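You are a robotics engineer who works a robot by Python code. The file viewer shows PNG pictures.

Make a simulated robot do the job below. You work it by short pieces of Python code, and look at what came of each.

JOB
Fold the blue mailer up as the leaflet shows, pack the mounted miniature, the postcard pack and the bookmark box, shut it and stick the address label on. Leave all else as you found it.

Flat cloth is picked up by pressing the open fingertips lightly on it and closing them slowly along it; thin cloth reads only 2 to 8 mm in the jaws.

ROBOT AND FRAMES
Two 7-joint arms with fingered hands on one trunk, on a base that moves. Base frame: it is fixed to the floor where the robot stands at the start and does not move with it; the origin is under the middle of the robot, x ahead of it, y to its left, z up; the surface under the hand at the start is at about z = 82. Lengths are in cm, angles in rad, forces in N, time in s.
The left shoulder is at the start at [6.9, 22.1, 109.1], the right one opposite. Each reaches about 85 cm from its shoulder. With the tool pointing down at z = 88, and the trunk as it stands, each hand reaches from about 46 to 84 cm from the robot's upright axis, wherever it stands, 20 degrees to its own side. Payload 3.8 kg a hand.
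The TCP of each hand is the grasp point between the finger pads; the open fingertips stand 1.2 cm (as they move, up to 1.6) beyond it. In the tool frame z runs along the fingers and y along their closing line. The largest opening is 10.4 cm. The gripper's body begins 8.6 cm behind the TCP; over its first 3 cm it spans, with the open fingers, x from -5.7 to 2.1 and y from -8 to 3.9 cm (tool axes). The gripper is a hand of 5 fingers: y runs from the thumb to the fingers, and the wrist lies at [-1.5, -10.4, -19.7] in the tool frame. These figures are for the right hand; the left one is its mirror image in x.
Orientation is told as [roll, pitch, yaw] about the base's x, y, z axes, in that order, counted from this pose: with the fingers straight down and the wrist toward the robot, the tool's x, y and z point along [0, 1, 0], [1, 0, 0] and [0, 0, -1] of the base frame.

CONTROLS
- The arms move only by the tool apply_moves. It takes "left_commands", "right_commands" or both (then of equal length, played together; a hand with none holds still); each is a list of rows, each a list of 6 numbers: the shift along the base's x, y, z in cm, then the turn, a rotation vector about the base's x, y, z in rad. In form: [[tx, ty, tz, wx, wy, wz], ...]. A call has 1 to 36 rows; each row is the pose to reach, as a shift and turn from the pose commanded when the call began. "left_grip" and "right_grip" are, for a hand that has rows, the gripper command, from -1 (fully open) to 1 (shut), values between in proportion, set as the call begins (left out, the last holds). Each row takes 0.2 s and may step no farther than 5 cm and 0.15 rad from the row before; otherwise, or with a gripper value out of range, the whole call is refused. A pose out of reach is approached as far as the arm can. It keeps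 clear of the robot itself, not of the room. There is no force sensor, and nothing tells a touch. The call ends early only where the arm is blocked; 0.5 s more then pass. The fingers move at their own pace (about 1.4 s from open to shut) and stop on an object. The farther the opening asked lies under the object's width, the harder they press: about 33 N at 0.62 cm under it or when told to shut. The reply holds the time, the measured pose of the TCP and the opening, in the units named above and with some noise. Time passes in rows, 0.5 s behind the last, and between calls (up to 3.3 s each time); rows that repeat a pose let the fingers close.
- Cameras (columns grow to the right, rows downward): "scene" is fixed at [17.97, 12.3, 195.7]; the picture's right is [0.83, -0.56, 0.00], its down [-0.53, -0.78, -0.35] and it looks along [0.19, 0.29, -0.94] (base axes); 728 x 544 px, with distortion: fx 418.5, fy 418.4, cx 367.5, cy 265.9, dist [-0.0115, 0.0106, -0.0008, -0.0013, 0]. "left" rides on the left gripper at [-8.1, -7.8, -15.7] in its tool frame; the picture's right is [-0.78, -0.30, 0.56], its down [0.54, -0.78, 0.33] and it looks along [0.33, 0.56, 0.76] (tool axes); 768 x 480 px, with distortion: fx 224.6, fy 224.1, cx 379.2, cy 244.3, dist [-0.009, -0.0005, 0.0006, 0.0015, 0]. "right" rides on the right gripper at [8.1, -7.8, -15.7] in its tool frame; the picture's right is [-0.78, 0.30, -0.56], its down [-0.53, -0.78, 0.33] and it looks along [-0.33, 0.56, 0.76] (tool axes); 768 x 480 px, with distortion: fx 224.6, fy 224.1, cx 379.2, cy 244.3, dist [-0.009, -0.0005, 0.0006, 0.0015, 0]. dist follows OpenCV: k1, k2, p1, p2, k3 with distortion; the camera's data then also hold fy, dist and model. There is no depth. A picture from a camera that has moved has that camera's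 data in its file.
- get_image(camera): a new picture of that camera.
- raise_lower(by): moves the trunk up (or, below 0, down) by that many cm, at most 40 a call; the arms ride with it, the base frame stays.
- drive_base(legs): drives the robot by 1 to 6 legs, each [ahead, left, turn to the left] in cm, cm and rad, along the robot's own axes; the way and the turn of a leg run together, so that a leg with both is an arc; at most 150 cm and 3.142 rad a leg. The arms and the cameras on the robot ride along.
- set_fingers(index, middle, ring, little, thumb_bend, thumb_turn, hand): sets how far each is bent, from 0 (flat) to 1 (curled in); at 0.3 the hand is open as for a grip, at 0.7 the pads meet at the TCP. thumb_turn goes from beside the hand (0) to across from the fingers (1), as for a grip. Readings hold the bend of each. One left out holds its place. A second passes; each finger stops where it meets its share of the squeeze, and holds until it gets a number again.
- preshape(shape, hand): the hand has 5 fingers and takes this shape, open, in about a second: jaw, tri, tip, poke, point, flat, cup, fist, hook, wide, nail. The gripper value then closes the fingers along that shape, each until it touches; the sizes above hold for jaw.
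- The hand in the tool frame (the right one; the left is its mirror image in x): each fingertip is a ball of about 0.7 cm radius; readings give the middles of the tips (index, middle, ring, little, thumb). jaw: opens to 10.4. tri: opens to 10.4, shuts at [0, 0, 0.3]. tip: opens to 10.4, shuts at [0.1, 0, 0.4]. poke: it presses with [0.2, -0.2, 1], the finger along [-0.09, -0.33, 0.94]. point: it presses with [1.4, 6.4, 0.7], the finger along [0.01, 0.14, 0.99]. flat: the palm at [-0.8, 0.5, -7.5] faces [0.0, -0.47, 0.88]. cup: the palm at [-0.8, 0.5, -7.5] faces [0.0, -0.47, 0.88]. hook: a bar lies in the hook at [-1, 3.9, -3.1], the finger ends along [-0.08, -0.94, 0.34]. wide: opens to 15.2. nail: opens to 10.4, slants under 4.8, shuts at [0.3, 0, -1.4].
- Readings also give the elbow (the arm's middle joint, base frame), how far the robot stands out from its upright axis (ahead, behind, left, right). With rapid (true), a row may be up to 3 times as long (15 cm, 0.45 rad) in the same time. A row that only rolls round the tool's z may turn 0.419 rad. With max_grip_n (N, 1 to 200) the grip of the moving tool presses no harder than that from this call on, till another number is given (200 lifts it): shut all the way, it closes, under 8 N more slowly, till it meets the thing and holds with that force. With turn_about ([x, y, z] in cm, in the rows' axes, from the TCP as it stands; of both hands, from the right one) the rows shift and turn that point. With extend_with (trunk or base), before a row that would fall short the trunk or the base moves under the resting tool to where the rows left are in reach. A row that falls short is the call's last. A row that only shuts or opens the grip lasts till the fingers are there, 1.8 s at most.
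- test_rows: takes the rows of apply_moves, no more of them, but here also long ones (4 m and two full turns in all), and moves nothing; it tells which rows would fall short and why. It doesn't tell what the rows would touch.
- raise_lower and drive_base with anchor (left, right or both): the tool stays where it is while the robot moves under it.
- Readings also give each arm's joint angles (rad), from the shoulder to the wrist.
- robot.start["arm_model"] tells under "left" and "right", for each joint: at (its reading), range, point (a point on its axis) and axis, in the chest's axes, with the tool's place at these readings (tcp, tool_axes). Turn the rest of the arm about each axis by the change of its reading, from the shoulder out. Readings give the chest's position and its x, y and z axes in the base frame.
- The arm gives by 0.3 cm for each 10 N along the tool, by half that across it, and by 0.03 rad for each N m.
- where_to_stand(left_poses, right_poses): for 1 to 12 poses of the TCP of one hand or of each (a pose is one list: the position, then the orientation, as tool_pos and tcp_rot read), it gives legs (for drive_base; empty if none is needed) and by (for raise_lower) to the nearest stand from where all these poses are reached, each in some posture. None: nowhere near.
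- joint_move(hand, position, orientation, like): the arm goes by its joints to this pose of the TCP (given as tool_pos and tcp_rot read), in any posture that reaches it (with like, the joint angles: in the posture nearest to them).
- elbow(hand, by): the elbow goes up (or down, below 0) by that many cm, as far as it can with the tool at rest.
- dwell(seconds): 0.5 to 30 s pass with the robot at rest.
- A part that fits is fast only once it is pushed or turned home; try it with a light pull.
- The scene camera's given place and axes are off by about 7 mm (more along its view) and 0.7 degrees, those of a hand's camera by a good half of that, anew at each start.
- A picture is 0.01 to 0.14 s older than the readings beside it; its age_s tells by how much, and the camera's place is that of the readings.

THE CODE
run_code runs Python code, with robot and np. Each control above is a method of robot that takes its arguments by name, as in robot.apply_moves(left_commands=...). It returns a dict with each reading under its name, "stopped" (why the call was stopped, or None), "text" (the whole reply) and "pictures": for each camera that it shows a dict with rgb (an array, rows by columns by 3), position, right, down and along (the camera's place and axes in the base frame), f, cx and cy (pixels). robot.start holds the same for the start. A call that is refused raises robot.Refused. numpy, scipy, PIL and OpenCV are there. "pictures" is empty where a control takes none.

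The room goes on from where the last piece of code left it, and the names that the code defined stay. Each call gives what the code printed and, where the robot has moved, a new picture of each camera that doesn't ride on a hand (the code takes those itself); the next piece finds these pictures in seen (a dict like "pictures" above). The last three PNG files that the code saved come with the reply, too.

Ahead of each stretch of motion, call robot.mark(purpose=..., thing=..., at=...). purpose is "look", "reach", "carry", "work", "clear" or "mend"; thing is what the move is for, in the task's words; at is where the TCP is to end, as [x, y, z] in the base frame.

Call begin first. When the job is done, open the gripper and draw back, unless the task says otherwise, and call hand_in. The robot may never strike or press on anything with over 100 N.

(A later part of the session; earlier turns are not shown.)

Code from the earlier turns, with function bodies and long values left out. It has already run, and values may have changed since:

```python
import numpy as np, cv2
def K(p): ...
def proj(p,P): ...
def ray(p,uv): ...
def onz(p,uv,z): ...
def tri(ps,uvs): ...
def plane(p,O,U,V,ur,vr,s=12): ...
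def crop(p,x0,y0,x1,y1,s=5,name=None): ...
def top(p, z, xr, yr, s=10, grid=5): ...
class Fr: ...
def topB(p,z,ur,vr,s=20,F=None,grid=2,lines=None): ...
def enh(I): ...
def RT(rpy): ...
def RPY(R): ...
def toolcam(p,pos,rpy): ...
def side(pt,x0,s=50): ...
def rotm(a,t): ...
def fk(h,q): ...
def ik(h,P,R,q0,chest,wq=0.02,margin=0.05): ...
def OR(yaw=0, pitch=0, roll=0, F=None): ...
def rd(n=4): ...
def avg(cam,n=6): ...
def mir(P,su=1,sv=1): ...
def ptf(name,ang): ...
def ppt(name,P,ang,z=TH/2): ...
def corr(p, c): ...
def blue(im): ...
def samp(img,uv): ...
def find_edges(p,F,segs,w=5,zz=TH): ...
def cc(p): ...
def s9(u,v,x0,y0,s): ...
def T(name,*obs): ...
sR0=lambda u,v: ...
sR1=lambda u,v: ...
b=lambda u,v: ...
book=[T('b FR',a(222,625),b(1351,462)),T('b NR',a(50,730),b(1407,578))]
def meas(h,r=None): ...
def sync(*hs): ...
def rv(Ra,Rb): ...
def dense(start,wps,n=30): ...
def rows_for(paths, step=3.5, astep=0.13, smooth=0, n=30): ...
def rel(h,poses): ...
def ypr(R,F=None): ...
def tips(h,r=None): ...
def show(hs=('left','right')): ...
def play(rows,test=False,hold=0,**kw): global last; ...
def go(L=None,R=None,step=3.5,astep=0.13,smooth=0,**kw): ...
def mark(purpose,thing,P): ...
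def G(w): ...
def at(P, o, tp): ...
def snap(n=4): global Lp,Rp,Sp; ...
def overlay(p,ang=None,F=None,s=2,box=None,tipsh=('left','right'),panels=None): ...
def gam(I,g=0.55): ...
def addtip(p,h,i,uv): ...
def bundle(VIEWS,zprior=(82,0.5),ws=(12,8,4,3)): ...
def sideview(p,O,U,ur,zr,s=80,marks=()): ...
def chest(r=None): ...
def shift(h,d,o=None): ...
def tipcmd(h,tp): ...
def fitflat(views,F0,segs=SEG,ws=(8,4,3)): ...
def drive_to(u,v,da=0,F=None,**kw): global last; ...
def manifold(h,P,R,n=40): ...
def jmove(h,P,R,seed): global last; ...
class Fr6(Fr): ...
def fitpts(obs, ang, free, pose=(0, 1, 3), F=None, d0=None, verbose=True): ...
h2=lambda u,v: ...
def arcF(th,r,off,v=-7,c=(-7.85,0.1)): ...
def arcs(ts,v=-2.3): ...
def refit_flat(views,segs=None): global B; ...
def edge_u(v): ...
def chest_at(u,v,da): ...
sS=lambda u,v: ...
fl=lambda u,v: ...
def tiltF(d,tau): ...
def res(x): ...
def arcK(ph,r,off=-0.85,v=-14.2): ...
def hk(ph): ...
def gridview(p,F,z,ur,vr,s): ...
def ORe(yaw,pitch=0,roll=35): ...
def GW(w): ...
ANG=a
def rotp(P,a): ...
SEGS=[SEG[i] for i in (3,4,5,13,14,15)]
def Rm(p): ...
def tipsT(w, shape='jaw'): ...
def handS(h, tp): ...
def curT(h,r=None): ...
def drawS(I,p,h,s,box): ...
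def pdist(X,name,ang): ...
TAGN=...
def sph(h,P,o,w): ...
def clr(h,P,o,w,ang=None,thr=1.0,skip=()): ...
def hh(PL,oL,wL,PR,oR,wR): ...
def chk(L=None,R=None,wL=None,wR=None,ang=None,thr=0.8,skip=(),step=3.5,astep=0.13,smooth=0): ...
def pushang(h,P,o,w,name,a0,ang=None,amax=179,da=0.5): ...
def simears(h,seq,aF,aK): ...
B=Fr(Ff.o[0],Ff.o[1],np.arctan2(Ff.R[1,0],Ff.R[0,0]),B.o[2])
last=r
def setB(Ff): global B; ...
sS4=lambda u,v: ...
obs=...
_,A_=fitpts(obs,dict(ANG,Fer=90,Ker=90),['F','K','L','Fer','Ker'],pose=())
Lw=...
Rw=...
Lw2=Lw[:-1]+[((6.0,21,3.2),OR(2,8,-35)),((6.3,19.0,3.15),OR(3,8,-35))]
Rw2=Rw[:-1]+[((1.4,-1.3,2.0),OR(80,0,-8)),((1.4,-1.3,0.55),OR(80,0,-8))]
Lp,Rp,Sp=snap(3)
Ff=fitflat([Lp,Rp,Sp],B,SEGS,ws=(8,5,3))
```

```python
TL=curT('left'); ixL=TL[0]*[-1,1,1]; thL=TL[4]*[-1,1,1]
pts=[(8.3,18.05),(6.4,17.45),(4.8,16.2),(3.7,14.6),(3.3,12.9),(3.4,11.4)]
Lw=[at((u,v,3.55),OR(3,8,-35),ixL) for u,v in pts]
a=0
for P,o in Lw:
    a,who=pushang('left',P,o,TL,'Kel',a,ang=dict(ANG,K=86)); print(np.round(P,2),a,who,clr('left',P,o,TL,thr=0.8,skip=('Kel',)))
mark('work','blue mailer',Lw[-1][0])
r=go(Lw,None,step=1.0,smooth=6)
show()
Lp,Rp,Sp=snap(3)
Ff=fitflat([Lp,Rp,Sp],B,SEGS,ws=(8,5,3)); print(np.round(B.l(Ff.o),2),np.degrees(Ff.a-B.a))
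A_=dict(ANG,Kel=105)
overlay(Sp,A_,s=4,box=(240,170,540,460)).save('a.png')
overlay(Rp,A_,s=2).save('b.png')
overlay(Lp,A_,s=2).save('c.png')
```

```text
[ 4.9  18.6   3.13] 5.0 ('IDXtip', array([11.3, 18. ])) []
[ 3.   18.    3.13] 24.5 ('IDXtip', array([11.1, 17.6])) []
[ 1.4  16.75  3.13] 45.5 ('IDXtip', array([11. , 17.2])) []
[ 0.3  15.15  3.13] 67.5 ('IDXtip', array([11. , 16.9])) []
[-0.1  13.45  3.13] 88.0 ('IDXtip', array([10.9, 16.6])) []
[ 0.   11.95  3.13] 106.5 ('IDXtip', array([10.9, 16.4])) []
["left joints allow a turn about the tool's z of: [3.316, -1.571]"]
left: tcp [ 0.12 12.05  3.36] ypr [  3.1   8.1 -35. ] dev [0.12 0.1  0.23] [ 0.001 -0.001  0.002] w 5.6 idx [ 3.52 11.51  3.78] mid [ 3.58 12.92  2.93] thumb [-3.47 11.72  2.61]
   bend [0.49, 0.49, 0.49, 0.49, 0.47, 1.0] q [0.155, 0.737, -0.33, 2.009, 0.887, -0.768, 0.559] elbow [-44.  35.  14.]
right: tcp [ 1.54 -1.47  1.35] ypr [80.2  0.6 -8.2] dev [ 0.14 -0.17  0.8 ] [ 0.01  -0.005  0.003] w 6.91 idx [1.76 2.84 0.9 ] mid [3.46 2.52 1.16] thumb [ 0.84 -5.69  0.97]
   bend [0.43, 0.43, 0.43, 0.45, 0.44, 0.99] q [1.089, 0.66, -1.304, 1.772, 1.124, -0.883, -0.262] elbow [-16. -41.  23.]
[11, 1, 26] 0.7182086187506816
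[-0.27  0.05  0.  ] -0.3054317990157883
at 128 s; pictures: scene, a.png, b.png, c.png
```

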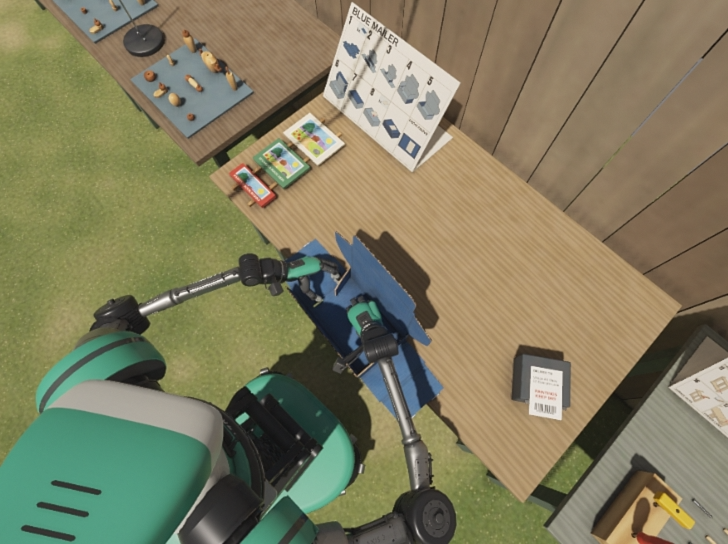

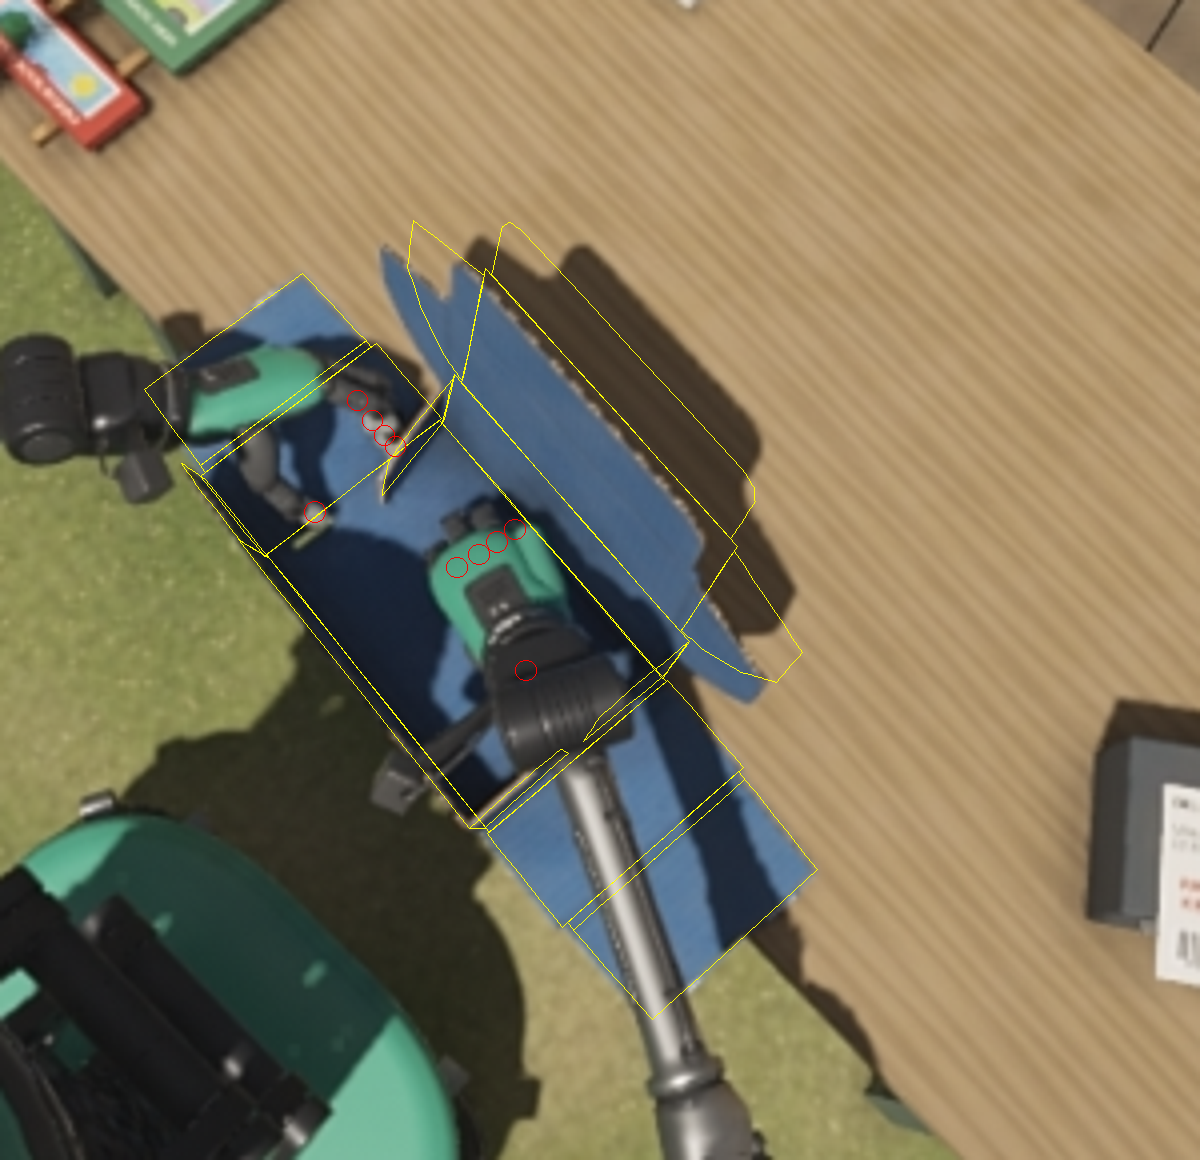

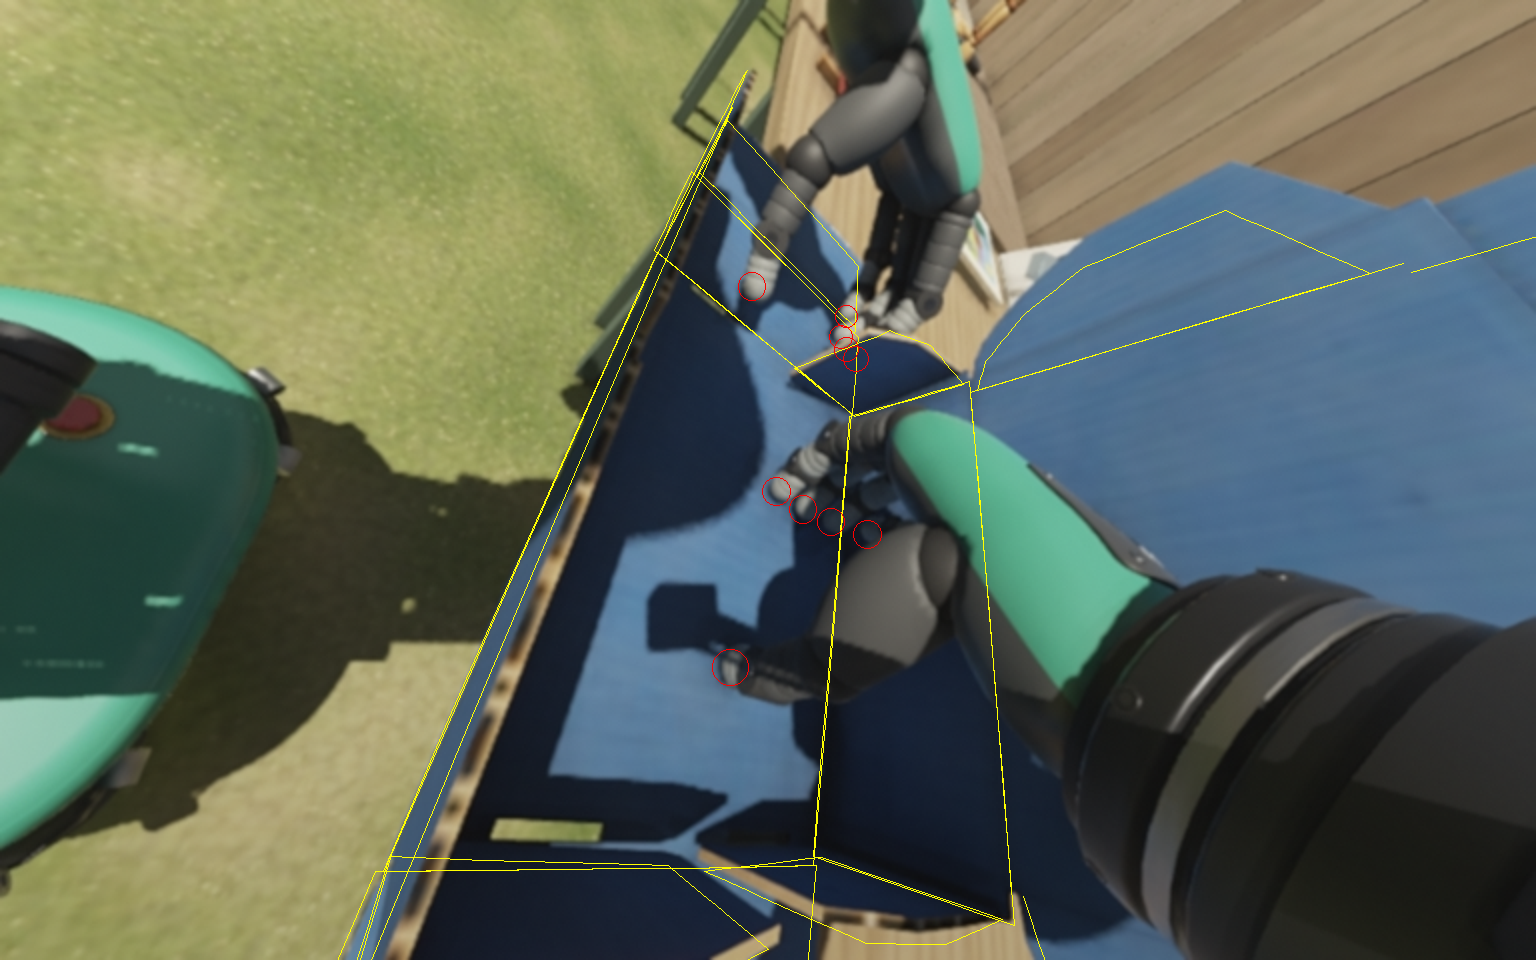

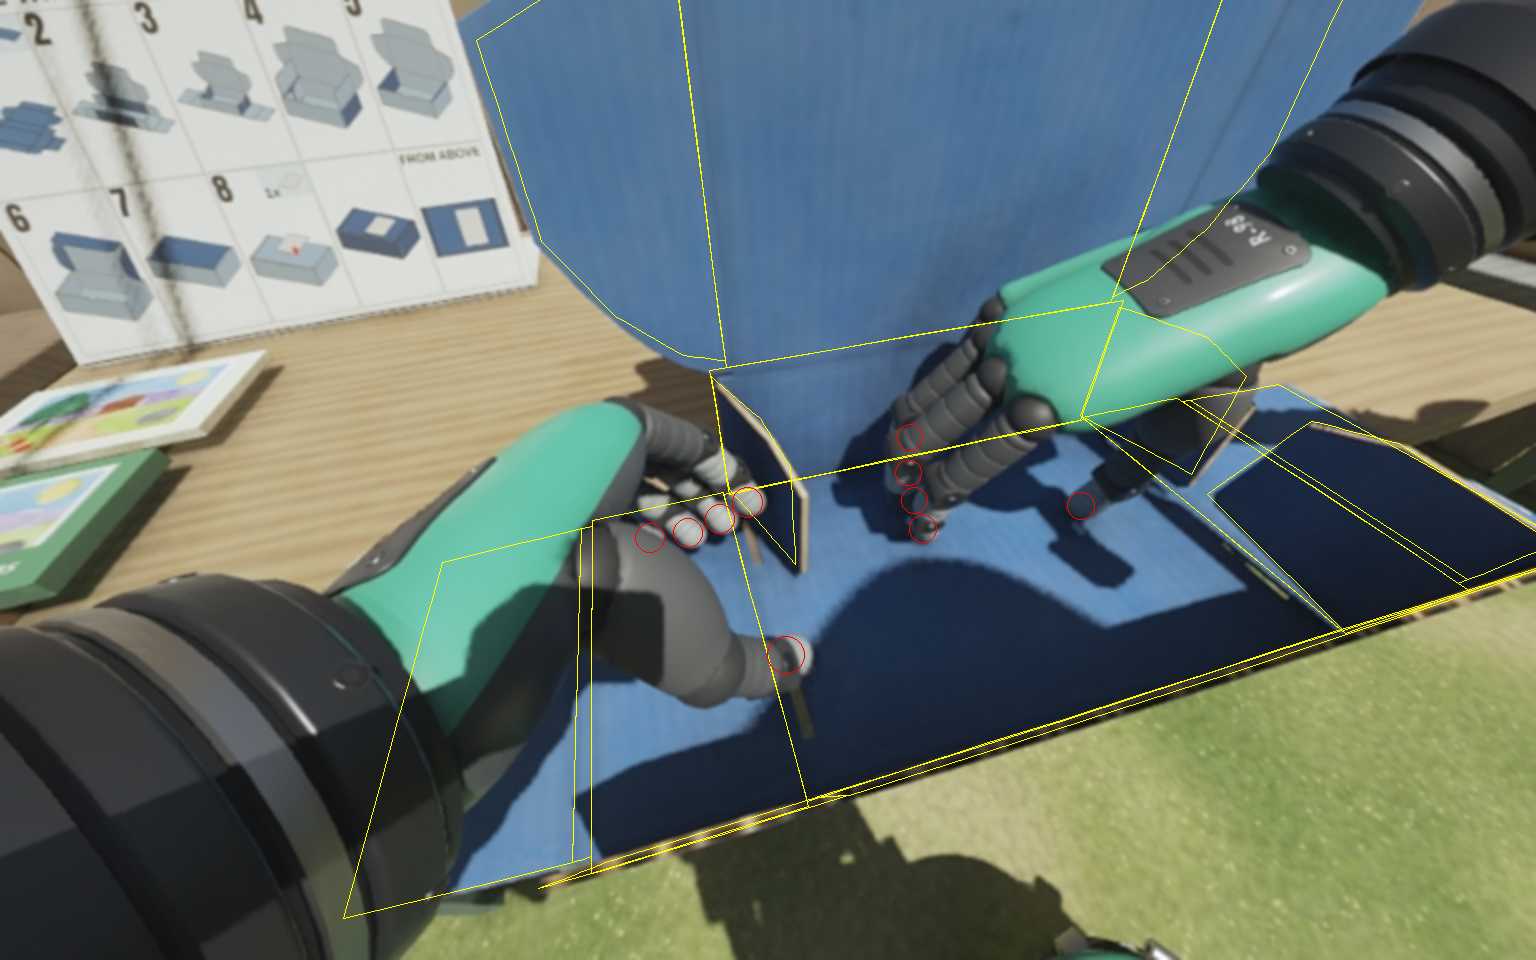

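```python
setB(Ff); ANG.update(Kel=66,K=84)
oL=OR(3,8,-35)
Lw=[at((u,v,2.5),oL,thL) for u,v in [(-3.2,16),(-4.5,20.8),(-9.4,21),(-9.5,18.3)]]
chk(Lw,None,step=2.5,smooth=6)
pts=[(-8.2,18.05),(-6.4,17.45),(-4.8,16.2),(-3.6,14.6),(-3.4,12.8),(-3.45,10.5),(-3.6,7.8)]
Lw3=[at((u,v,2.5),OR(3+0.3*i,8,-35),thL) for i,(u,v) in enumerate(pts)]
aF,aK=0,66
for P,o in Lw3:
    aF,wF=pushang('left',P,o,TL,'Fel',aF); aK,wK=pushang('left',P,o,TL,'Kel',aK); print(np.round(P,2),aF,wF,aK,wK,hh(P,o,TL,*shift('right',[0,0,0]),curT('right')))
print(clr('right',B.l(meas('right')[0]),meas('right')[1],curT('right'),dict(ANG,Fel=143,Kel=143),2))
```

```text
0 L[ 0.3 14.2  3.2]  ['Kel:IDXtip -0.71']   
 1 L[ 0.3 16.6  3.2]  []   
 2 L[-0.3 18.9  3.2]  []   
 3 L[-1.2 21.   3.2]  []   
 4 L[-3.5 21.2  3.2]  []   
 5 L[-5.8 21.   3.2]  []   
 6 L[-5.9 18.6  3.2]  ['Fel:THUMBtip 0.52']   
left [-0.2   1.02 -0.06  2.11  1.21 -0.58  0.4 ]
[-4.61 18.37  3.25] 7.5 ('THUMBtip', array([-10.2,  18. ])) 66 None (np.float64(12.3), 'IDXtip', 'idx')
[-2.81 17.79  3.25] 25.5 ('THUMBtip', array([-10. ,  17.6])) 66 None (np.float64(11.5), 'IDXtip', 'idx')
[-1.21 16.56  3.25] 46.5 ('THUMBtip', array([-9.7, 17.2])) 66 None (np.float64(10.4), 'IDXtip', 'idx')
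[-0.02 14.97  3.25] 68.0 ('THUMBtip', array([-9.5, 17.1])) 70.5 ('IDXtip', array([10.9, 17.2])) (np.float64(9.0), 'IDXtip', 'idx')
[ 0.18 13.19  3.25] 89.0 ('THUMBtip', array([-9.5, 16.6])) 90.0 ('IDXtip', array([10.9, 16.4])) (np.float64(7.3), 'IDXtip', 'mid')
[ 0.13 10.91  3.25] 117.0 ('THUMBtip', array([-9.5, 16.6])) 117.5 ('IDXtip', array([10.9, 16.6])) (np.float64(5.0), 'IDXtip', 'mid')
[-0.02  8.23  3.25] 140.5 ('THUMBtip', array([-9.5, 17.9])) 139.0 ('IDXtip', array([10.9, 18.1])) (np.float64(2.4), 'IDXtip', 'mid')
['base:IDXtip 0.01', 'K:LITtip 0.81', 'Kel:mid 1.41', 'L:lit 1.37', 'z:IDXtip 0.30']
at 128 s; pictures: none, as the robot has not moved
```

```python
mark('reach','blue mailer',Lw[-1][0])
r=go(Lw,None,step=2.5,smooth=6)
Lw3[-1]=at((-3.65,7.6,2.5),OR(4.8,8,-35),thL)
mark('work','blue mailer',Lw3[-1][0])
r=go(Lw3,None,step=1.0,smooth=6)
show(['left'])
Lp,Rp,Sp=snap(2)
A_=dict(ANG,Kel=141,Fel=141)
overlay(Lp,A_,s=2).save('a.png')
mark('clear','blue mailer',(0,14,3.6))
r=go([((0.1,14,3.7),OR(3,8,-35))],None,step=1.5)
show()
Lp,Rp,Sp=snap(3)
Ff=fitflat([Lp,Rp,Sp],B,SEGS,ws=(8,5,3)); print(np.round(B.l(Ff.o),2),np.degrees(Ff.a-B.a))
A_=dict(ANG,Kel=92,Fel=92,K=80,F=80)
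overlay(Rp,A_,s=2).save('b.png')
overlay(Lp,A_,s=2).save('c.png')
```

```text
["left joints allow a turn about the tool's z of: [3.316, -2.618]"]
["left joints allow a turn about the tool's z of: [3.491, -1.571]"]
left: tcp [0.07 8.36 3.42] ypr [  5.    8.3 -35. ] dev [0.15 0.33 0.17] [ 0.    -0.005  0.004] w 5.39 idx [3.5  7.88 3.99] mid [3.51 9.34 3.01] thumb [-3.27  7.95  2.68]
   bend [0.49, 0.49, 0.49, 0.49, 0.5, 1.0] q [0.152, 0.641, -0.375, 2.056, 0.693, -0.819, 0.677] elbow [-44.  32.  12.]
["left joints allow a turn about the tool's z of: [3.142, -2.618]"]
left: tcp [ 0.   14.01  3.74] ypr [  3.5   8.5 -35.1] dev [-0.1   0.01  0.04] [-0.002 -0.009  0.009] w 5.56 idx [ 3.42 13.44  4.33] mid [ 3.46 14.9   3.34] thumb [-3.41 13.58  3.02]
   bend [0.49, 0.49, 0.49, 0.49, 0.48, 1.0] q [0.134, 0.796, -0.295, 2.007, 0.965, -0.74, 0.524] elbow [-45.  36.  15.]
right: tcp [ 1.73 -1.18  1.42] ypr [80.5  0.4 -8.1] dev [0.05 0.16 0.87] [ 0.007 -0.004  0.004] w 6.27 idx [1.97 2.83 1.01] mid [3.47 2.68 1.19] thumb [ 1.29 -4.86  1.09]
   bend [0.45, 0.44, 0.43, 0.45, 0.47, 1.0] q [1.091, 0.656, -1.306, 1.77, 1.121, -0.887, -0.258] elbow [-15. -41.  23.]
[9, 2, 25] 0.8447204961723679
[-0.   -0.08  0.  ] -0.05928827604654824
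at 136 s; pictures: scene, a.png, b.png, c.png
```

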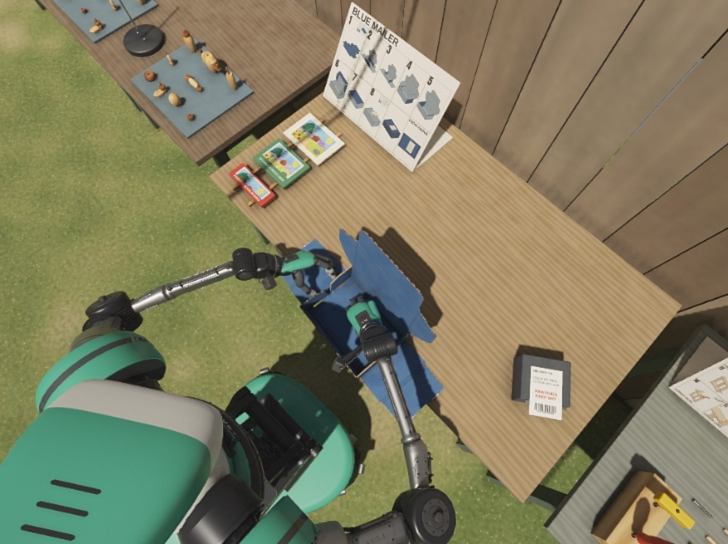

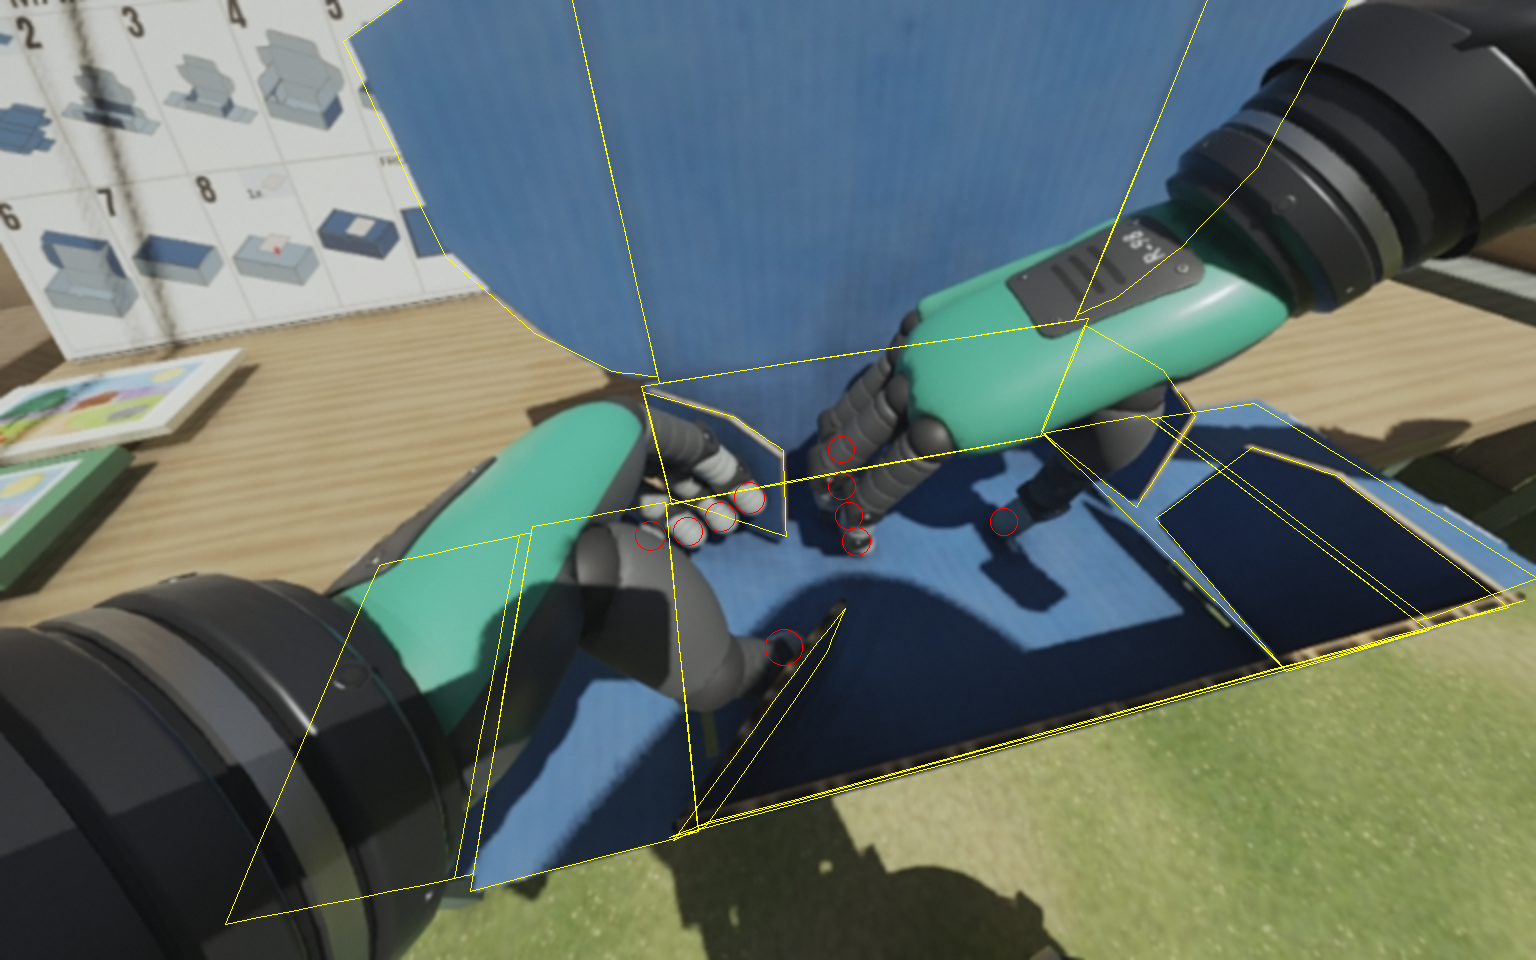

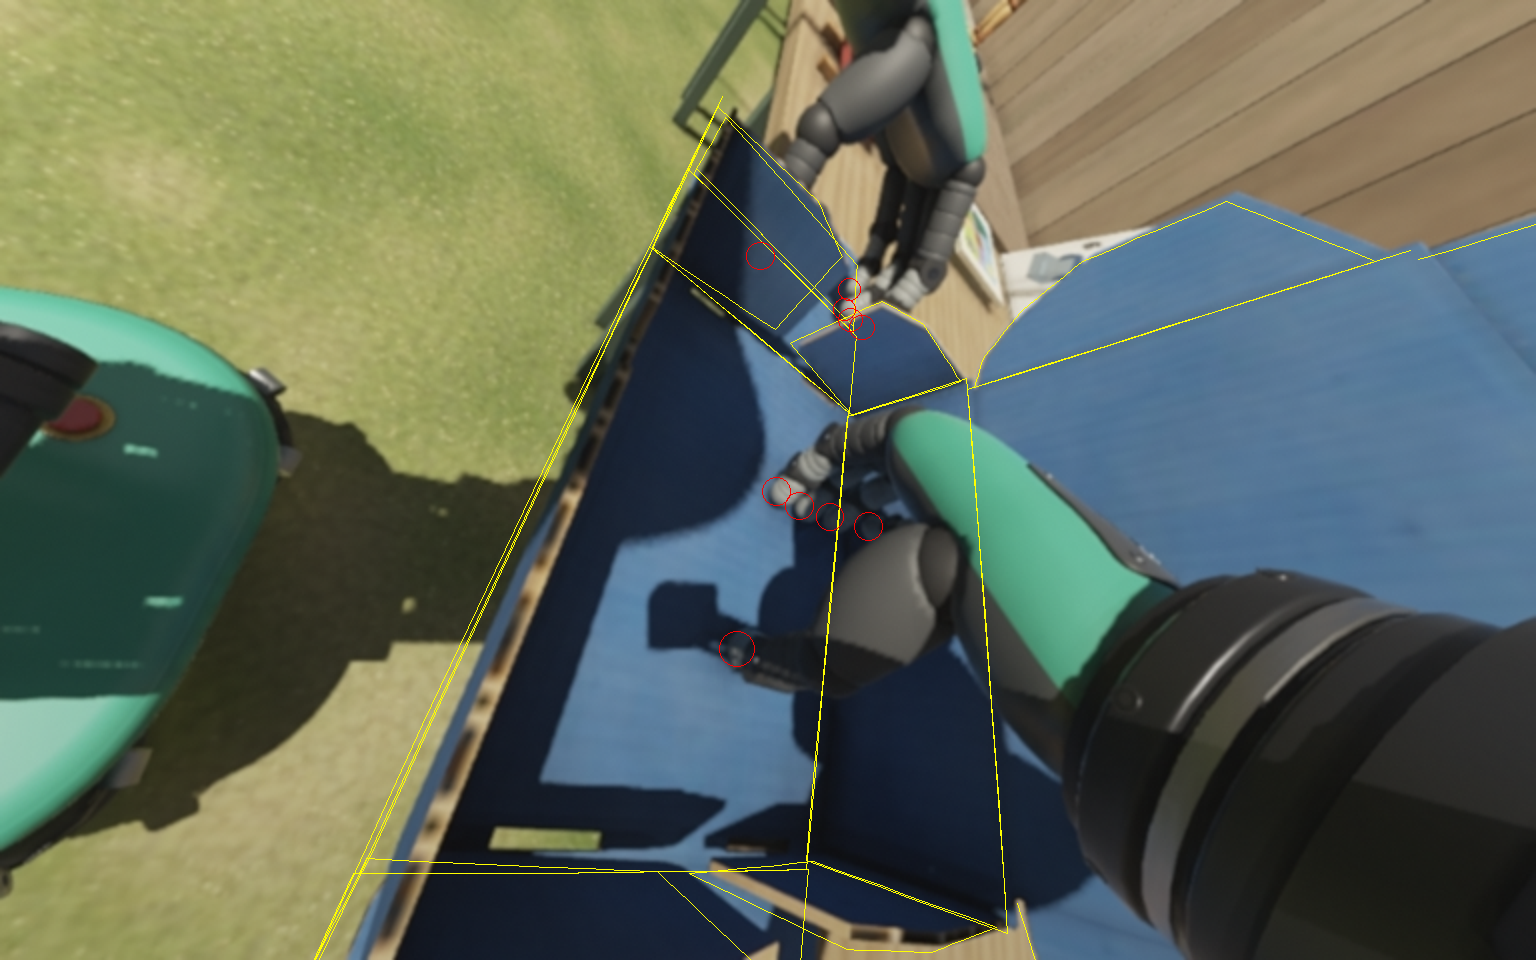

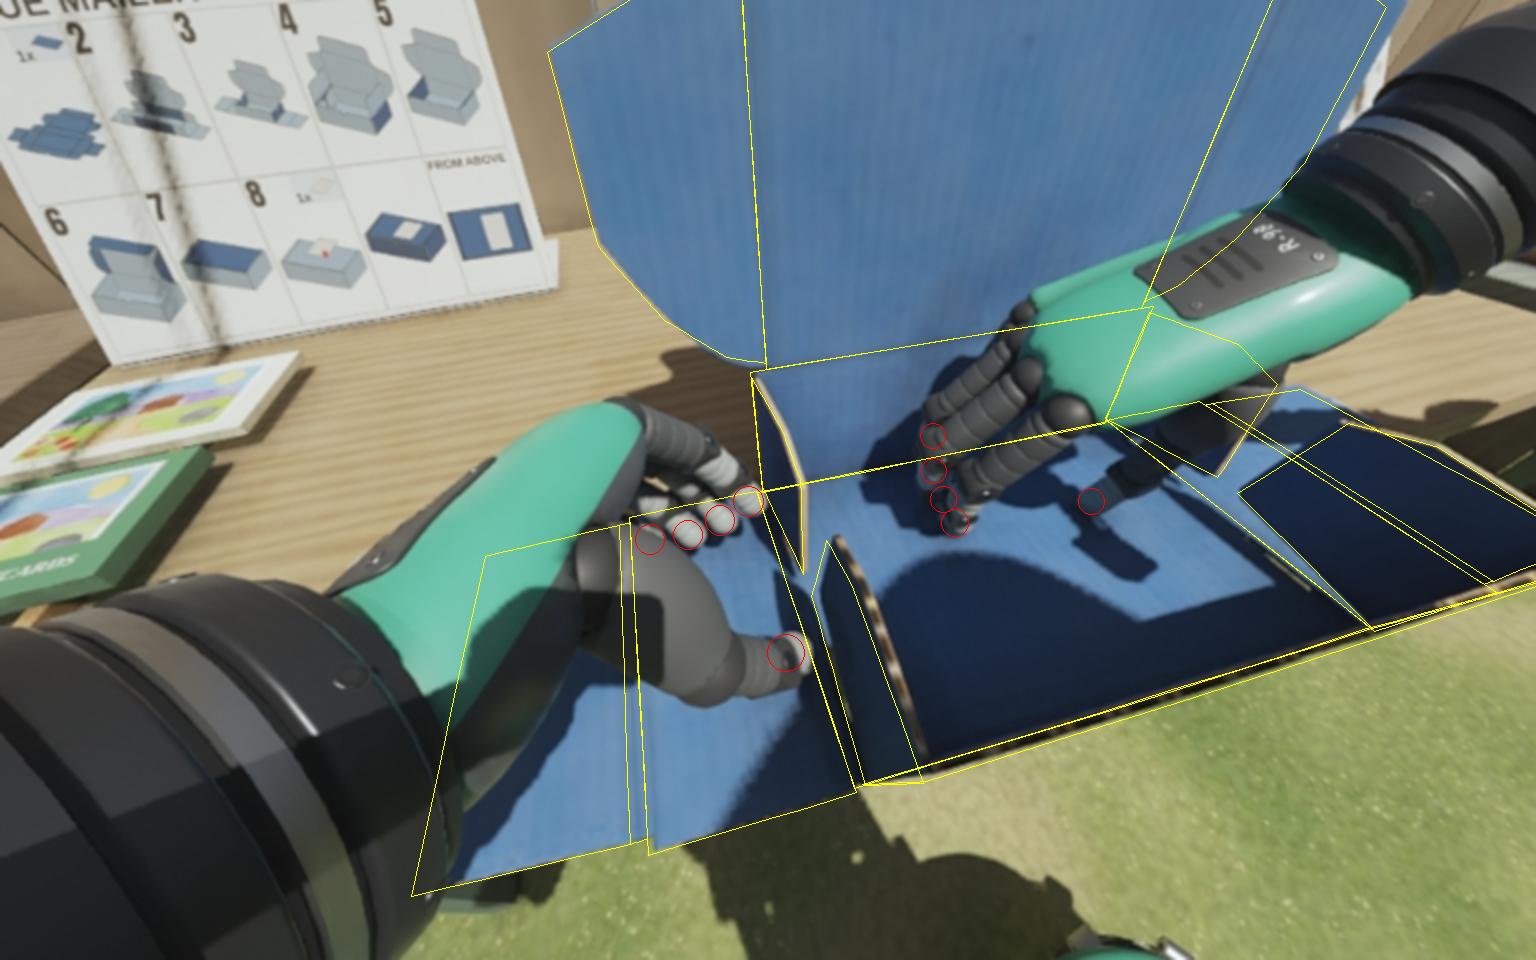

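```python
ANG.update(Kel=92,Fel=94,K=81,F=81)
print([round(edge_u(v),1) for v in (-27,-12,-8,0,12,27,40)]); print('book',np.round(B.l(np.array(book)),1))
def tclr(h,P,o,w):
    X,r_,tg=sph(h,P,o,w); e=np.array([edge_u(v) for v in X[:,1]])
    du=np.maximum(0,e-X[:,0]); dz=np.maximum(0,X[:,2]+0.1); d=np.hypot(du,dz)-r_; i=d.argmin(); return round(d[i],2),TAGN[tg[i]]
def sidept(sg,O,S,I,r,off=0.835):
    # point r along the inner wall, off outside its outer face; sg=+1 left, -1 right
    a=np.radians([O,O+S,O+S+I]); p=np.array([12.2,0.05])+7.58*np.array([np.cos(a[0]),np.sin(a[0])])+0.62*np.array([np.cos(a[1]),np.sin(a[1])])+r*np.array([np.cos(a[2]),np.sin(a[2])])+off*np.array([np.sin(a[2]),-np.cos(a[2])])
    return sg*p[0],p[1]
w1=6.5; th1=tipsT(w1)[4]*[-1,1,1]
oS=OR(-62,58,0)
Lw=[((-0.5,21,6),OR(-12,20,-25)),at((-5,30.5,3.5),OR(-42,45,-8),th1),at((-8.0,31,-1.2),oS,th1),at((-5.8,25.4,-1.9),oS,th1)]
chk(Lw,None,wL=w1,smooth=6)
print(tclr('left',*Lw[-1],w1))
q=last['left_joint angles']
for O,g in [(3,1),(10,6),(25,20),(45,28),(65,33),(80,36),(90,38),(90,50)]:
    v,z=sidept(1,O,g/2,g/2,5.0); P,o=at((-5.3,v,z),oS,th1)
    A_=dict(ANG,Ol=O,Sl=g/2,Il=g/2); q,e,_=ik('left',B.w(P),o,q,chest())
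    print(O,g,np.round([v,z],1),clr('left',P,o,w1,A_,0.8),tclr('left',P,o,w1),hh(P,o,w1,*shift('right',[0,0,0]),curT('right')),np.round(q,2),round(e,2))
```

```text
[1.6, 0.4, 0.1, -0.5, -1.4, -2.6, -3.6]
book [[ 7.  45.7  1.9]
 [ 1.4 45.4  1.6]]
 0 L[-0.1 16.5  4.5]  []   
 1 L[-0.3 19.1  5.4]  []   
 2 L[-0.7 21.4  6. ]  []   
 3 L[-1.1 23.   6.1]  []   
 4 L[-1.6 24.6  6.2]  []   
 5 L[-2.2 26.2  6.4]  []   
 6 L[-2.7 27.7  6.4]  []   
 7 L[-3.6 28.8  5.9]  []   
 8 L[-5.1 29.   4.4]  ['z:THUMBtip 0.46']   
 9 L[-6.5 29.1  2.9]  ['z:THUMBtip -1.23']   
10 L[-6.1 26.8  2.1]  ['z:THUMBtip -2.11']   
11 L[-4.9 23.7  1.7]  ['Il:thumb -0.46', 'z:THUMBtip -2.50']   
left [ 0.19  0.4   0.25  1.25  2.03 -1.59 -1.69]
(np.float64(2.62), 'THUMBtip')
3 1 [25.4  0. ] ['Il:thumb -0.80', 'z:THUMBtip -0.60'] (np.float64(2.12), 'THUMBtip') (np.float64(16.6), 'IDXtip', 'idx') [ 0.18  0.44  0.23  1.3   2.06 -1.55 -1.64] 0.0
10 6 [25.3  2.1] ['Il:thumb -0.56'] (np.float64(2.87), 'THUMBtip') (np.float64(16.9), 'IDXtip', 'idx') [ 0.17  0.44  0.25  1.38  2.07 -1.53 -1.58] 0.0
25 20 [23.7  6.6] ['Il:THUMBtip 0.00'] (np.float64(6.58), 'THUMBtip') (np.float64(17.1), 'IDXtip', 'idx') [ 0.14  0.44  0.27  1.55  2.06 -1.47 -1.45] 0.0
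45 28 [20.1 10.5] ['Il:THUMBtip -0.00'] (np.float64(10.36), 'THUMBtip') (np.float64(15.7), 'IDXtip', 'palm') [ 0.11  0.41  0.25  1.74  2.02 -1.38 -1.32] 0.0
65 33 [15.6 12.6] ['Il:THUMBtip -0.00'] (np.float64(12.5), 'THUMBtip') (np.float64(13.4), 'IDXtip', 'palm') [ 0.09  0.38  0.2   1.88  1.96 -1.28 -1.23] 0.0
80 36 [12. 13.] ['Il:THUMBtip -0.00'] (np.float64(12.95), 'THUMBtip') (np.float64(11.0), 'THUMBtip', 'palm') [ 0.07  0.34  0.13  1.96  1.89 -1.21 -1.2 ] 0.0
90 38 [ 9.6 12.7] ['Il:THUMBtip -0.00'] (np.float64(12.7), 'THUMBtip') (np.float64(8.9), 'THUMBtip', 'palm') [ 0.06  0.32  0.08  1.99  1.85 -1.16 -1.2 ] 0.0
90 50 [ 8.6 12. ] ['Il:THUMBtip 0.00'] (np.float64(12.13), 'THUMBtip') (np.float64(8.0), 'THUMBtip', 'palm') [ 0.05  0.3   0.06  1.99  1.83 -1.15 -1.21] 0.0
at 136 s; pictures: none, as the robot has not moved
```

```python
Lw=[((-0.5,21,6),OR(-12,20,-25)),at((-5,31,3.5),OR(-42,45,-8),th1),at((-8.0,31,-1.6),oS,th1),at((-5.7,25.4,-2.2),oS,th1)]
go(Lw,None,smooth=6,test=True)
mark('reach','blue mailer',Lw[-1][0])
r=go(Lw,None,step=[3.5,3.5,3,2],smooth=6,left_grip=G(6.5))
show()
Lp,Rp,Sp=snap(3)
overlay(Sp,ANG,s=4,box=(200,170,500,460)).save('a.png')
overlay(Rp,ANG,s=2).save('b.png')
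overlay(Lp,ANG,s=2).save('c.png')
```

```text
12 rows: every row is in reach
left fingertips at the last pose, as now bent (base frame): [[21.8, 56.9, 86.2], [23.2, 57.8, 86.3], [24.5, 59.0, 86.5], [25.1, 60.5, 87.3], [20.1, 60.3, 80.4]]
["left joints allow a turn about the tool's z of: [1.571, -1.571]"]
left: tcp [-4.69 23.55  1.41] ypr [-62.2  58.3   0.3] dev [ 0.09 -0.13  0.05] [-0.004 -0.005  0.001] w 6.76 idx [-4.05 21.08  4.46] mid [-2.54 21.95  4.57] thumb [-5.51 25.12 -2.16]
   bend [0.45, 0.45, 0.45, 0.45, 0.44, 1.0] q [0.173, 0.545, 0.07, 1.232, 2.229, -1.48, -1.768] elbow [-43.  31.  11.]
right: tcp [ 1.74 -1.18  1.42] ypr [80.5  0.3 -8. ] dev [0.06 0.16 0.87] [ 0.005 -0.001  0.004] w 6.28 idx [1.98 2.83 1.01] mid [3.48 2.68 1.18] thumb [ 1.3  -4.86  1.09]
   bend [0.45, 0.44, 0.43, 0.45, 0.47, 1.0] q [1.091, 0.654, -1.306, 1.768, 1.121, -0.887, -0.258] elbow [-16. -41.  23.]
at 139 s; pictures: scene, a.png, b.png, c.png
```

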